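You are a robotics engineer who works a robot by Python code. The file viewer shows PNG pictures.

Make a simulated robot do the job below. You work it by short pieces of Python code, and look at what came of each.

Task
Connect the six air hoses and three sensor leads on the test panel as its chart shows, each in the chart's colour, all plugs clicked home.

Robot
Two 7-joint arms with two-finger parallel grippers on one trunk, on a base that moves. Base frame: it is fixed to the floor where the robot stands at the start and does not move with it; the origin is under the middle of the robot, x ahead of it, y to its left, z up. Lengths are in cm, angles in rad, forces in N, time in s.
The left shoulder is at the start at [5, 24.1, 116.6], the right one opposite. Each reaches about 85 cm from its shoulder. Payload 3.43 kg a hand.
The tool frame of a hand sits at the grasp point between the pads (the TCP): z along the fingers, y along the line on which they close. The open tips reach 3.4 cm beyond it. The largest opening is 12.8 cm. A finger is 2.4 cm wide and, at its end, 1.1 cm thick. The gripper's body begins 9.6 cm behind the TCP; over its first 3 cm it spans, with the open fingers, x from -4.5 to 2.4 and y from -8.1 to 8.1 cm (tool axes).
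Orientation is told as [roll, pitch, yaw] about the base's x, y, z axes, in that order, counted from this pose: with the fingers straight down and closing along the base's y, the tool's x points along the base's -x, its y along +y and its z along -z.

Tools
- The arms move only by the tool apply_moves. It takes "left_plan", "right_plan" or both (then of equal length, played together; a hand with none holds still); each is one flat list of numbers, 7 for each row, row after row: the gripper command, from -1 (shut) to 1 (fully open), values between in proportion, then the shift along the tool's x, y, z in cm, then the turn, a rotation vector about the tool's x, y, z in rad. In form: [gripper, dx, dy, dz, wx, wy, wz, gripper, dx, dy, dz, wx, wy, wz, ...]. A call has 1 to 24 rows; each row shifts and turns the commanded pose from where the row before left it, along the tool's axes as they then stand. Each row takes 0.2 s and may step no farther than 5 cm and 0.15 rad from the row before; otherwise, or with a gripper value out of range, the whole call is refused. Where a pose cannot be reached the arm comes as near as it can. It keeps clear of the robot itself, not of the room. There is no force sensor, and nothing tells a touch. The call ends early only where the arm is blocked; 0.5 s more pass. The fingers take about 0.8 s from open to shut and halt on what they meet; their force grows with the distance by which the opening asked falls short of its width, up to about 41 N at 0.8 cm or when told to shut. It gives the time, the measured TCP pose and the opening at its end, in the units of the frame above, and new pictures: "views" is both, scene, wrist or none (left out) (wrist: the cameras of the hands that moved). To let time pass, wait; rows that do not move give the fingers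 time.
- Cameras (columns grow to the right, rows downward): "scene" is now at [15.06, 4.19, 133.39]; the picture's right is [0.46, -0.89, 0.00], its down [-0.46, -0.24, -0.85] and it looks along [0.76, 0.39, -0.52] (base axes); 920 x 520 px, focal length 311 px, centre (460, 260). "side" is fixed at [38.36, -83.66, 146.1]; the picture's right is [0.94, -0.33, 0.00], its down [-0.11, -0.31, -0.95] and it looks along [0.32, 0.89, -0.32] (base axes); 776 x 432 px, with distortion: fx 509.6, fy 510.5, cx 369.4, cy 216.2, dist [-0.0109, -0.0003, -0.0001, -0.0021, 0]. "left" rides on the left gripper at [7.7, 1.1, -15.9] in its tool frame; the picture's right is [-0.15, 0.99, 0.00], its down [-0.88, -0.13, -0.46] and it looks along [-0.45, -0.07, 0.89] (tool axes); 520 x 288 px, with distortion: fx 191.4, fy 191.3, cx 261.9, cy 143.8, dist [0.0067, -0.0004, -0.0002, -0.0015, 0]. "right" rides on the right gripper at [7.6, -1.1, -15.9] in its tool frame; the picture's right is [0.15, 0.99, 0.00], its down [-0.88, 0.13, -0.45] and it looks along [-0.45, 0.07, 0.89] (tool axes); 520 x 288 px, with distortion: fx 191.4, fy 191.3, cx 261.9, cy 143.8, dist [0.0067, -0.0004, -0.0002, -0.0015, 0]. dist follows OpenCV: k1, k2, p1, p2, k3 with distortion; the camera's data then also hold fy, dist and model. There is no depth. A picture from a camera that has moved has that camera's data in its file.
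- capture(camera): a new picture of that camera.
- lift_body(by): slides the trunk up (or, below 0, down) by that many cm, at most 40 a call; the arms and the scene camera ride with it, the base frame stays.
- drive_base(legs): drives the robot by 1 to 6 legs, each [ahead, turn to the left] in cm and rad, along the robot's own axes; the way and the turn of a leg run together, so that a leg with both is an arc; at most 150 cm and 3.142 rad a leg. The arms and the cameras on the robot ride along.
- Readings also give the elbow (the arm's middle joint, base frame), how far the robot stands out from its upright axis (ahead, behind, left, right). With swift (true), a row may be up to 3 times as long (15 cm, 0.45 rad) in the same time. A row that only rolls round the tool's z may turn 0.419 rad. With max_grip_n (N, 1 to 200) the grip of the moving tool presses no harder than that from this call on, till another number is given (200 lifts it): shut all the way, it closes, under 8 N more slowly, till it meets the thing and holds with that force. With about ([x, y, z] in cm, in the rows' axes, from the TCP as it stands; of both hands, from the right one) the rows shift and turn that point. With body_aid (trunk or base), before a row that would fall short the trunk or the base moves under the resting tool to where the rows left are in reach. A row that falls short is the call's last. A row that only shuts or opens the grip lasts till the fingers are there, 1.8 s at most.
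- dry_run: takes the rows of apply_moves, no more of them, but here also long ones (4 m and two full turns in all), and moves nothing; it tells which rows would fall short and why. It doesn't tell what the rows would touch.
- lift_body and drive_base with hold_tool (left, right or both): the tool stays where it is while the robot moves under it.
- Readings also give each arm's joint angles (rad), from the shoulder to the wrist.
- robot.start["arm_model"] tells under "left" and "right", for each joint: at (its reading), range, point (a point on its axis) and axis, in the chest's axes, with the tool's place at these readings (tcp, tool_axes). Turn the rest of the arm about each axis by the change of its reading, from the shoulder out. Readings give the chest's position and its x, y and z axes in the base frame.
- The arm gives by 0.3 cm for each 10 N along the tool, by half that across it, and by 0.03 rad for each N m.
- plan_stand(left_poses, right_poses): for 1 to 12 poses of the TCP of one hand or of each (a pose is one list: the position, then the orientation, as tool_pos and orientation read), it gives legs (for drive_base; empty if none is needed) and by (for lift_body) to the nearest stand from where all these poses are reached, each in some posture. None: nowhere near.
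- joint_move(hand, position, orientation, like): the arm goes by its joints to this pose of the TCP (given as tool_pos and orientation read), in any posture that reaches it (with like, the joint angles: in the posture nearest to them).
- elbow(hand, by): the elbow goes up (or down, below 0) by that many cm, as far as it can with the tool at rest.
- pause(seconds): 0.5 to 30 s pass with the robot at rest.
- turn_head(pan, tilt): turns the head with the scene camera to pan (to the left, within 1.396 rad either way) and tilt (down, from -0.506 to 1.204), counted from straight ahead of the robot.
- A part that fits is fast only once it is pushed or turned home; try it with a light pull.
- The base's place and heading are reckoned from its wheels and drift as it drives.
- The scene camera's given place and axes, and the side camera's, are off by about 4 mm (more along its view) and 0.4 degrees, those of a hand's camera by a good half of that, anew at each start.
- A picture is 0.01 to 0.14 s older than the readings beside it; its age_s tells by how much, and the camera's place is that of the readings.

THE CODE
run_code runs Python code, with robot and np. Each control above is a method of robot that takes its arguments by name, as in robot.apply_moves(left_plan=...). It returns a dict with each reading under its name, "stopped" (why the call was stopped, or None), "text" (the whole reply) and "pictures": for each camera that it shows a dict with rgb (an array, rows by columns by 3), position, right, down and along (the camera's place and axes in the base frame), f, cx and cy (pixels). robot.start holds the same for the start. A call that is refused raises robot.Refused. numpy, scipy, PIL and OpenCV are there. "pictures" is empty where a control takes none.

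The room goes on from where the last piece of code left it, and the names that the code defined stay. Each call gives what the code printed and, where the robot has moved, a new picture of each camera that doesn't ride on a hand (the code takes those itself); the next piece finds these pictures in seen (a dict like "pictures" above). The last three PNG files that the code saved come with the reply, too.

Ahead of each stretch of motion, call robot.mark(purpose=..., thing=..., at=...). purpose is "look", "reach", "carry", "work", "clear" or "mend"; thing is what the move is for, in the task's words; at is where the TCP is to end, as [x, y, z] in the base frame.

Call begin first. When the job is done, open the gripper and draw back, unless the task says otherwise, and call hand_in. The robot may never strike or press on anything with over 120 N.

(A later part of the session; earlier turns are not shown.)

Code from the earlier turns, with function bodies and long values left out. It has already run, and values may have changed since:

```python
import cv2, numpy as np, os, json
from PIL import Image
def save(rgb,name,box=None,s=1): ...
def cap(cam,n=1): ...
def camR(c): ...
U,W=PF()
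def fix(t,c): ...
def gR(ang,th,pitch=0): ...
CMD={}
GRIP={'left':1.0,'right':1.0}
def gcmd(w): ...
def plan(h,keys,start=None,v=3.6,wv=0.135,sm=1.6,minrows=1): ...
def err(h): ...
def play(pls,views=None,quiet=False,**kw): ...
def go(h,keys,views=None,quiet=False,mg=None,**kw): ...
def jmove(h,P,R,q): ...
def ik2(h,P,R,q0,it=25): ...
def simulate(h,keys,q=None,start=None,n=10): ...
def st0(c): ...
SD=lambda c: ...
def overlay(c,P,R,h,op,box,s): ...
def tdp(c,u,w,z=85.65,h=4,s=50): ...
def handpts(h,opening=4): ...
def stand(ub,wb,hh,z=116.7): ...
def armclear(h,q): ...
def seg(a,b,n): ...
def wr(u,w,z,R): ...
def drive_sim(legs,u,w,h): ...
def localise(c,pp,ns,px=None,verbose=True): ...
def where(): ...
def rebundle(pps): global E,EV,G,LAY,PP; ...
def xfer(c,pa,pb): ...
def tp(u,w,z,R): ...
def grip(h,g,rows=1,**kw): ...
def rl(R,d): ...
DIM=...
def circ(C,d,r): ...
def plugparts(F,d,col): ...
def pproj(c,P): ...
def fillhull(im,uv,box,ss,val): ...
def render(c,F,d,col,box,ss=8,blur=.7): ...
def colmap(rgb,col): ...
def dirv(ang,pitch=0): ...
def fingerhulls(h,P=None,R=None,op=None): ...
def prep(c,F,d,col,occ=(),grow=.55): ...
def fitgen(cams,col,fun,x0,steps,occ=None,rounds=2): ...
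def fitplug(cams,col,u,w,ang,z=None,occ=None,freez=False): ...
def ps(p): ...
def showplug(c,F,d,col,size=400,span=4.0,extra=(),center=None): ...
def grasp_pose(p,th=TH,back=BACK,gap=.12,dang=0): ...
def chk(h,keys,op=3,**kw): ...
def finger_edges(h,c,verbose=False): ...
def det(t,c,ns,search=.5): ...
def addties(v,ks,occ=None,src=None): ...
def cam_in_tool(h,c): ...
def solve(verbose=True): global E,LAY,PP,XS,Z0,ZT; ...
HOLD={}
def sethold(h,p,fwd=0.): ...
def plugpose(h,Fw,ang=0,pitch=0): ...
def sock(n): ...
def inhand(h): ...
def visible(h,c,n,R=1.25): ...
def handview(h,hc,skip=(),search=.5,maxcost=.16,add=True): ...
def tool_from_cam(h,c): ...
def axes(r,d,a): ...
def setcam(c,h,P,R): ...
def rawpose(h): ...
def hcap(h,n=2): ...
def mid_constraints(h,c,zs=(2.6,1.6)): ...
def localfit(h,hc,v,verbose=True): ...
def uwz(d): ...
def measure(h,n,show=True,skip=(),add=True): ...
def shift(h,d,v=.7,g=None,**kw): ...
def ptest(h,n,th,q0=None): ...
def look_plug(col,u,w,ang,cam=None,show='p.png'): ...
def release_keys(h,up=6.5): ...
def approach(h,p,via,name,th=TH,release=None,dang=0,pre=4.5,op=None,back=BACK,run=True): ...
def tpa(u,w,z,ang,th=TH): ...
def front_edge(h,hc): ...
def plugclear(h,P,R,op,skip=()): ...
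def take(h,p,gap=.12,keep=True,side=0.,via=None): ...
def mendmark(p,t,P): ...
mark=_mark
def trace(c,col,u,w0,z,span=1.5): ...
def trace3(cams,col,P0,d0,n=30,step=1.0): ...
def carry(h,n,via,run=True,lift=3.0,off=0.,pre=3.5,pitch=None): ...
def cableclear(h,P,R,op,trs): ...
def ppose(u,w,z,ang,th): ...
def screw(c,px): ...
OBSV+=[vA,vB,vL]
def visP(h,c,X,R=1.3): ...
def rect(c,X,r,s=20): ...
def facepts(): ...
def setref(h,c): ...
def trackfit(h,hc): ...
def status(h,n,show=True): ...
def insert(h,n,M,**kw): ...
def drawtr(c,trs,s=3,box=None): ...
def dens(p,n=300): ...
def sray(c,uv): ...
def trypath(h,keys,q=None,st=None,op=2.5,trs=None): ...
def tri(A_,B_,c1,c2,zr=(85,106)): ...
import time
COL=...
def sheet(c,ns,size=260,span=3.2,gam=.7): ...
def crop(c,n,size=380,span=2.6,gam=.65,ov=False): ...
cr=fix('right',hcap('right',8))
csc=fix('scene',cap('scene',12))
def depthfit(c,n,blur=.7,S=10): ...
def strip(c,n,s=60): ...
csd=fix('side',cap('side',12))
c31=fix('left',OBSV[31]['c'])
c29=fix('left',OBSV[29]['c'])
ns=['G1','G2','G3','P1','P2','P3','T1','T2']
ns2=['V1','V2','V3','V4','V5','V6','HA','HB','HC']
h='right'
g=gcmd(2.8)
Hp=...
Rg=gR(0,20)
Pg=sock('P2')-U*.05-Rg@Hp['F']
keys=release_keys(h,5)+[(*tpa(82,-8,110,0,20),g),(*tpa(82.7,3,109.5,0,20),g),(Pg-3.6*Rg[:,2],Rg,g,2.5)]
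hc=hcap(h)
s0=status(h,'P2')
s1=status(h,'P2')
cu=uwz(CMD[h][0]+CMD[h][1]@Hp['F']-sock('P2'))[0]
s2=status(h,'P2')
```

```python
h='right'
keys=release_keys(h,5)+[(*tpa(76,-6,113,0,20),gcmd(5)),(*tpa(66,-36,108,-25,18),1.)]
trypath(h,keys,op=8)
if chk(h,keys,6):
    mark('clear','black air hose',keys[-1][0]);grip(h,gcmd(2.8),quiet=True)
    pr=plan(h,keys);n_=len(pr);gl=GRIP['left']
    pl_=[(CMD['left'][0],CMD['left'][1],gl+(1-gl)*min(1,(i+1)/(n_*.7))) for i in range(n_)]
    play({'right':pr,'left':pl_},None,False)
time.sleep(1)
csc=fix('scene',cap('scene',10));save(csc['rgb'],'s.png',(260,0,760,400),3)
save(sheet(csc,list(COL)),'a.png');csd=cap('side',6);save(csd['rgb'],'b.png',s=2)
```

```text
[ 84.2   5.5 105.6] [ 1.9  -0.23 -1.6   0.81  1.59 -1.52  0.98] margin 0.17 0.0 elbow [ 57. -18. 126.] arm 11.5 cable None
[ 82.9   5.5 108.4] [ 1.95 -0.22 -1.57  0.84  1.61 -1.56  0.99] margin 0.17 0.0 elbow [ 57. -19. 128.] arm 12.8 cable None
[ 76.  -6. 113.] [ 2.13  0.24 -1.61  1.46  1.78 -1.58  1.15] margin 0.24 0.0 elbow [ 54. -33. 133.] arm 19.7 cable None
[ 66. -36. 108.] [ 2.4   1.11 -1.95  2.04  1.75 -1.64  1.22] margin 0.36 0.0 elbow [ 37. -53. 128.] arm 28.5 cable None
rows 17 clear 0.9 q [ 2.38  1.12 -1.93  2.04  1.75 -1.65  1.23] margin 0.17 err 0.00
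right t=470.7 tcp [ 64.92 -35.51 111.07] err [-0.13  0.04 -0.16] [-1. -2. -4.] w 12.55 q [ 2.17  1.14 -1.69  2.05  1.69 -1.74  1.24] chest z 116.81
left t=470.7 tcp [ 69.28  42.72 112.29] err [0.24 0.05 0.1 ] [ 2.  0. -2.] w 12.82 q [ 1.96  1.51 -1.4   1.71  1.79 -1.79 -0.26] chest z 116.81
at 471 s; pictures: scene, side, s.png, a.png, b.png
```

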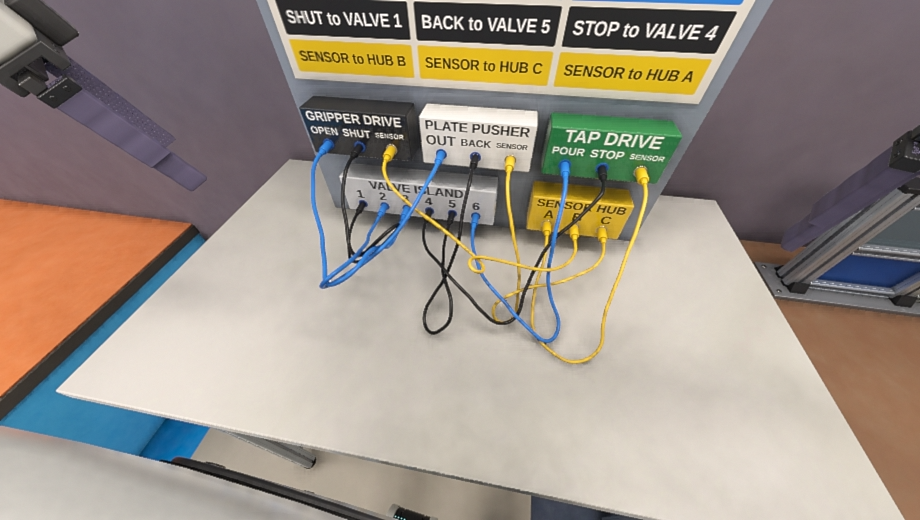

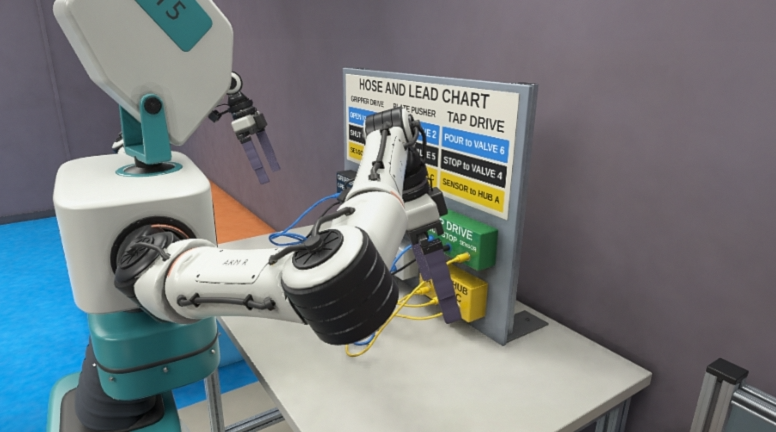

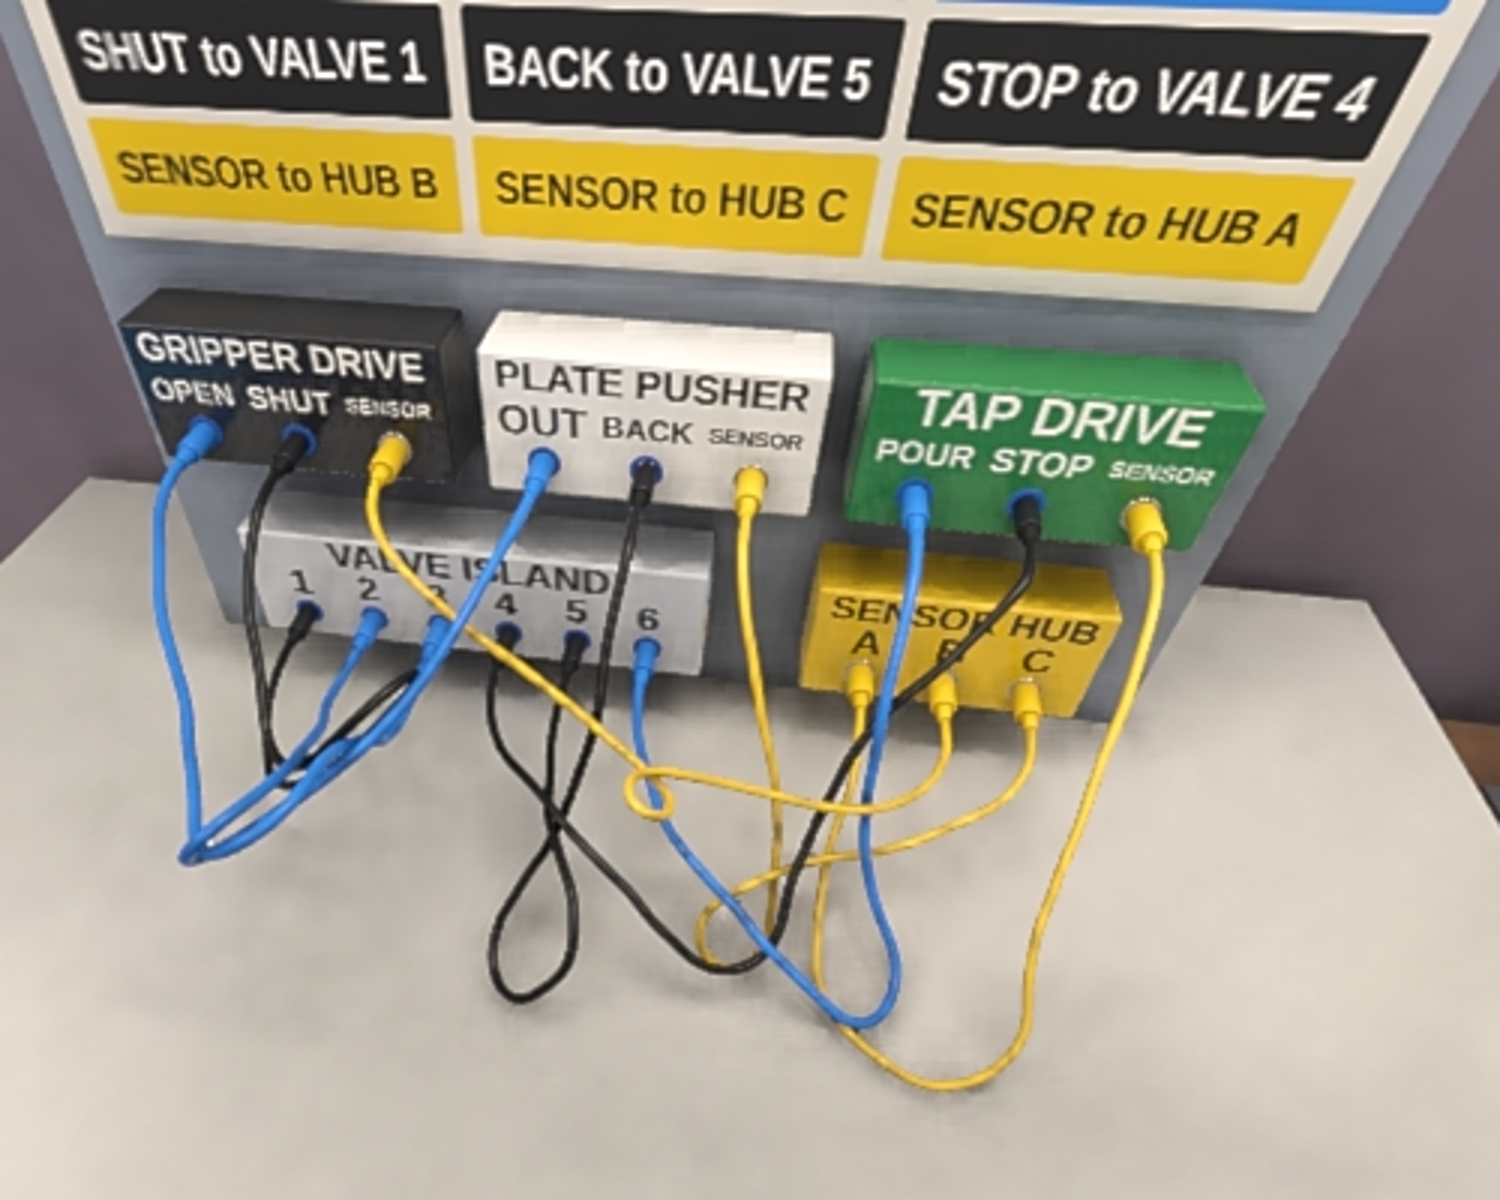

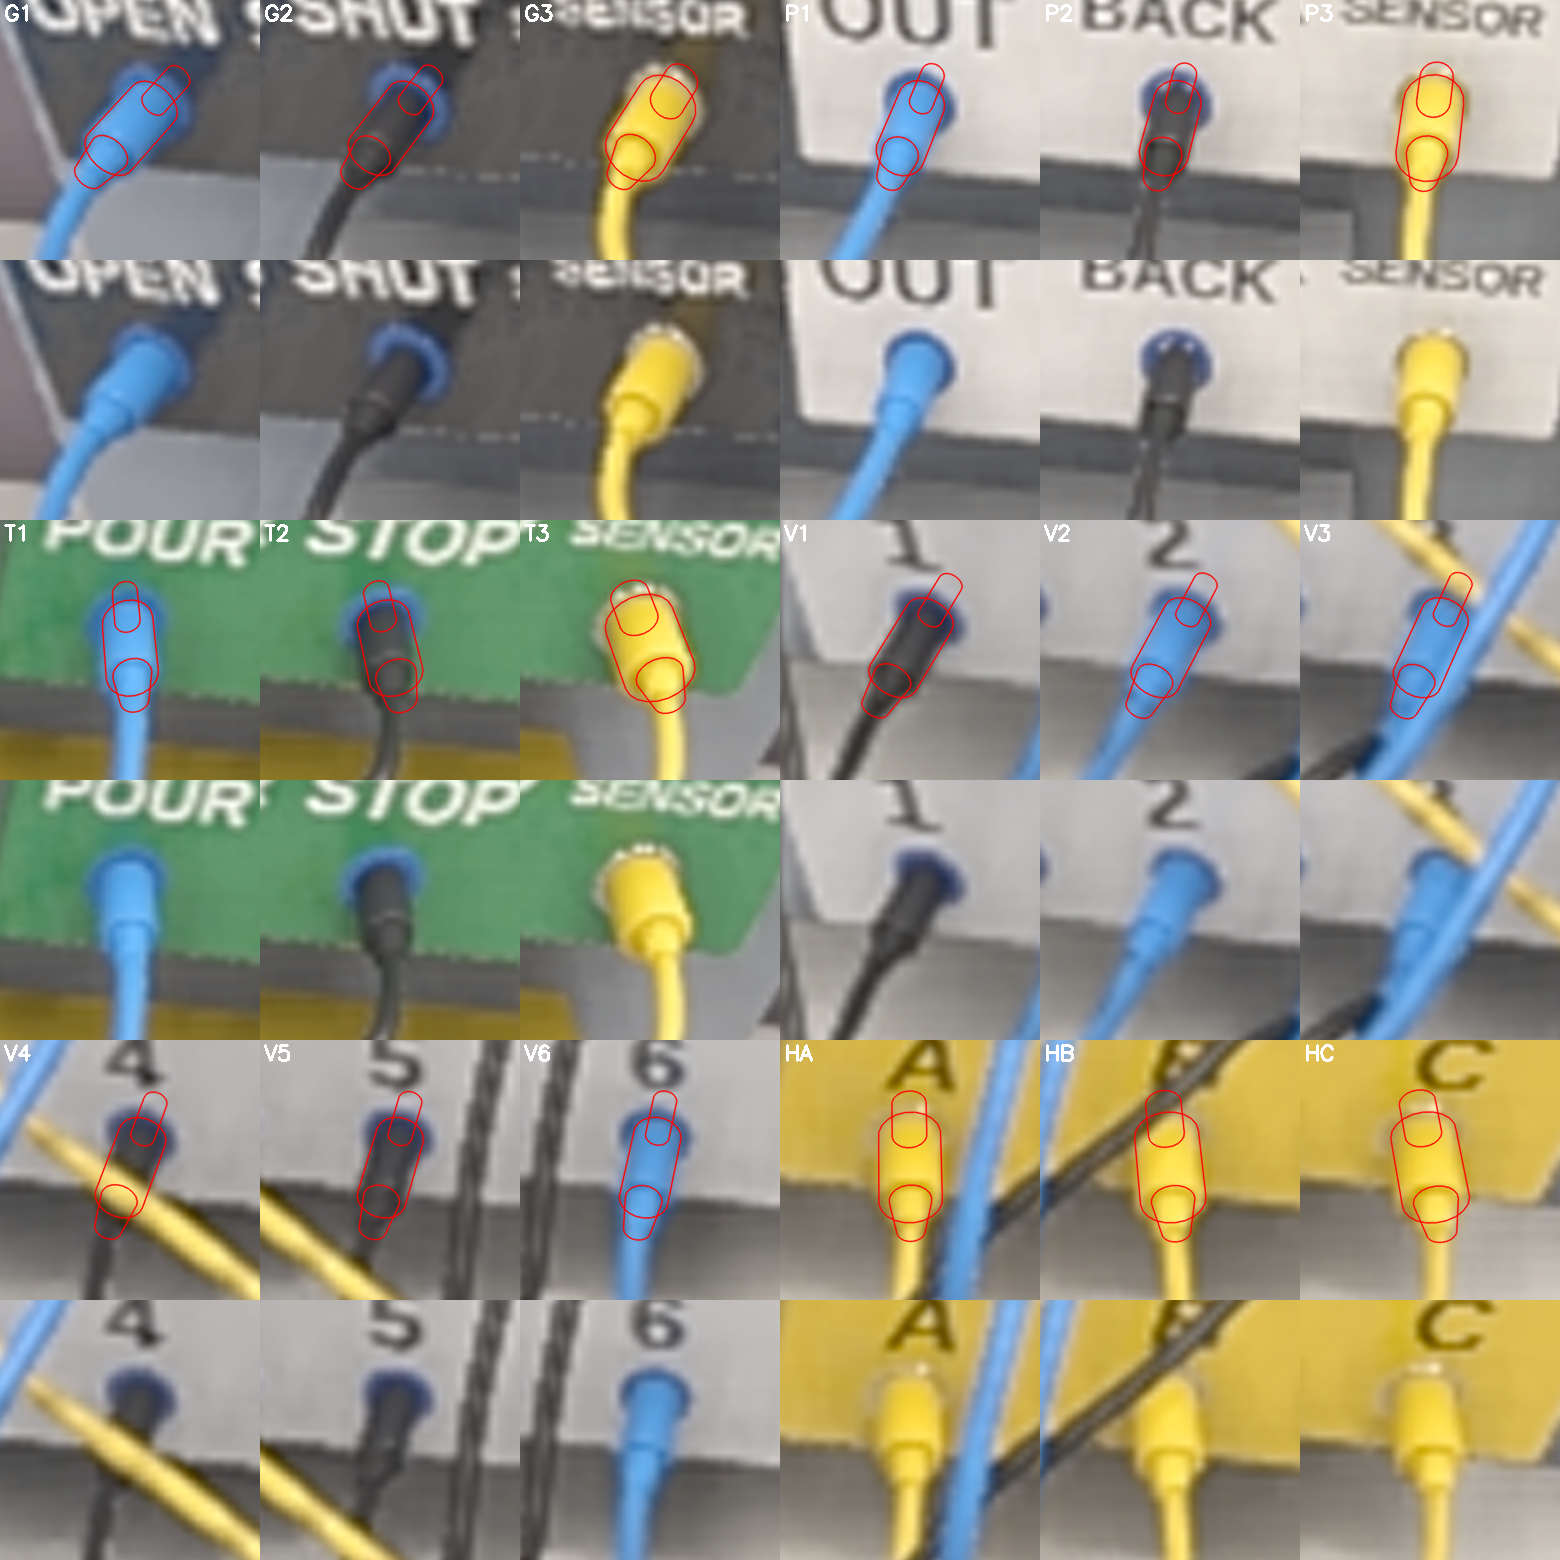

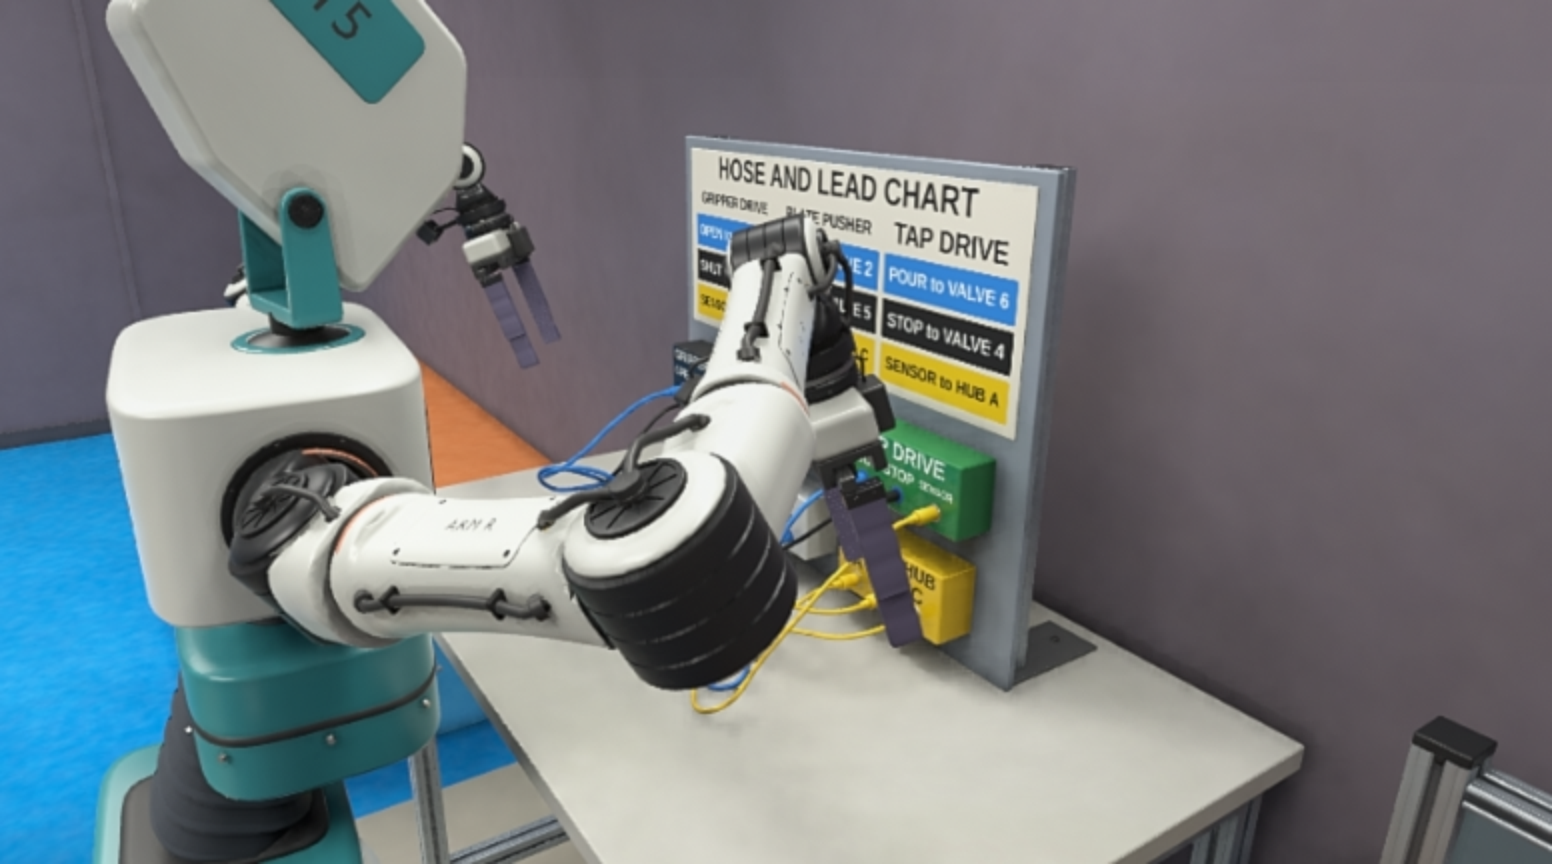

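Request:
hand_in()

```text
Handed in.
```

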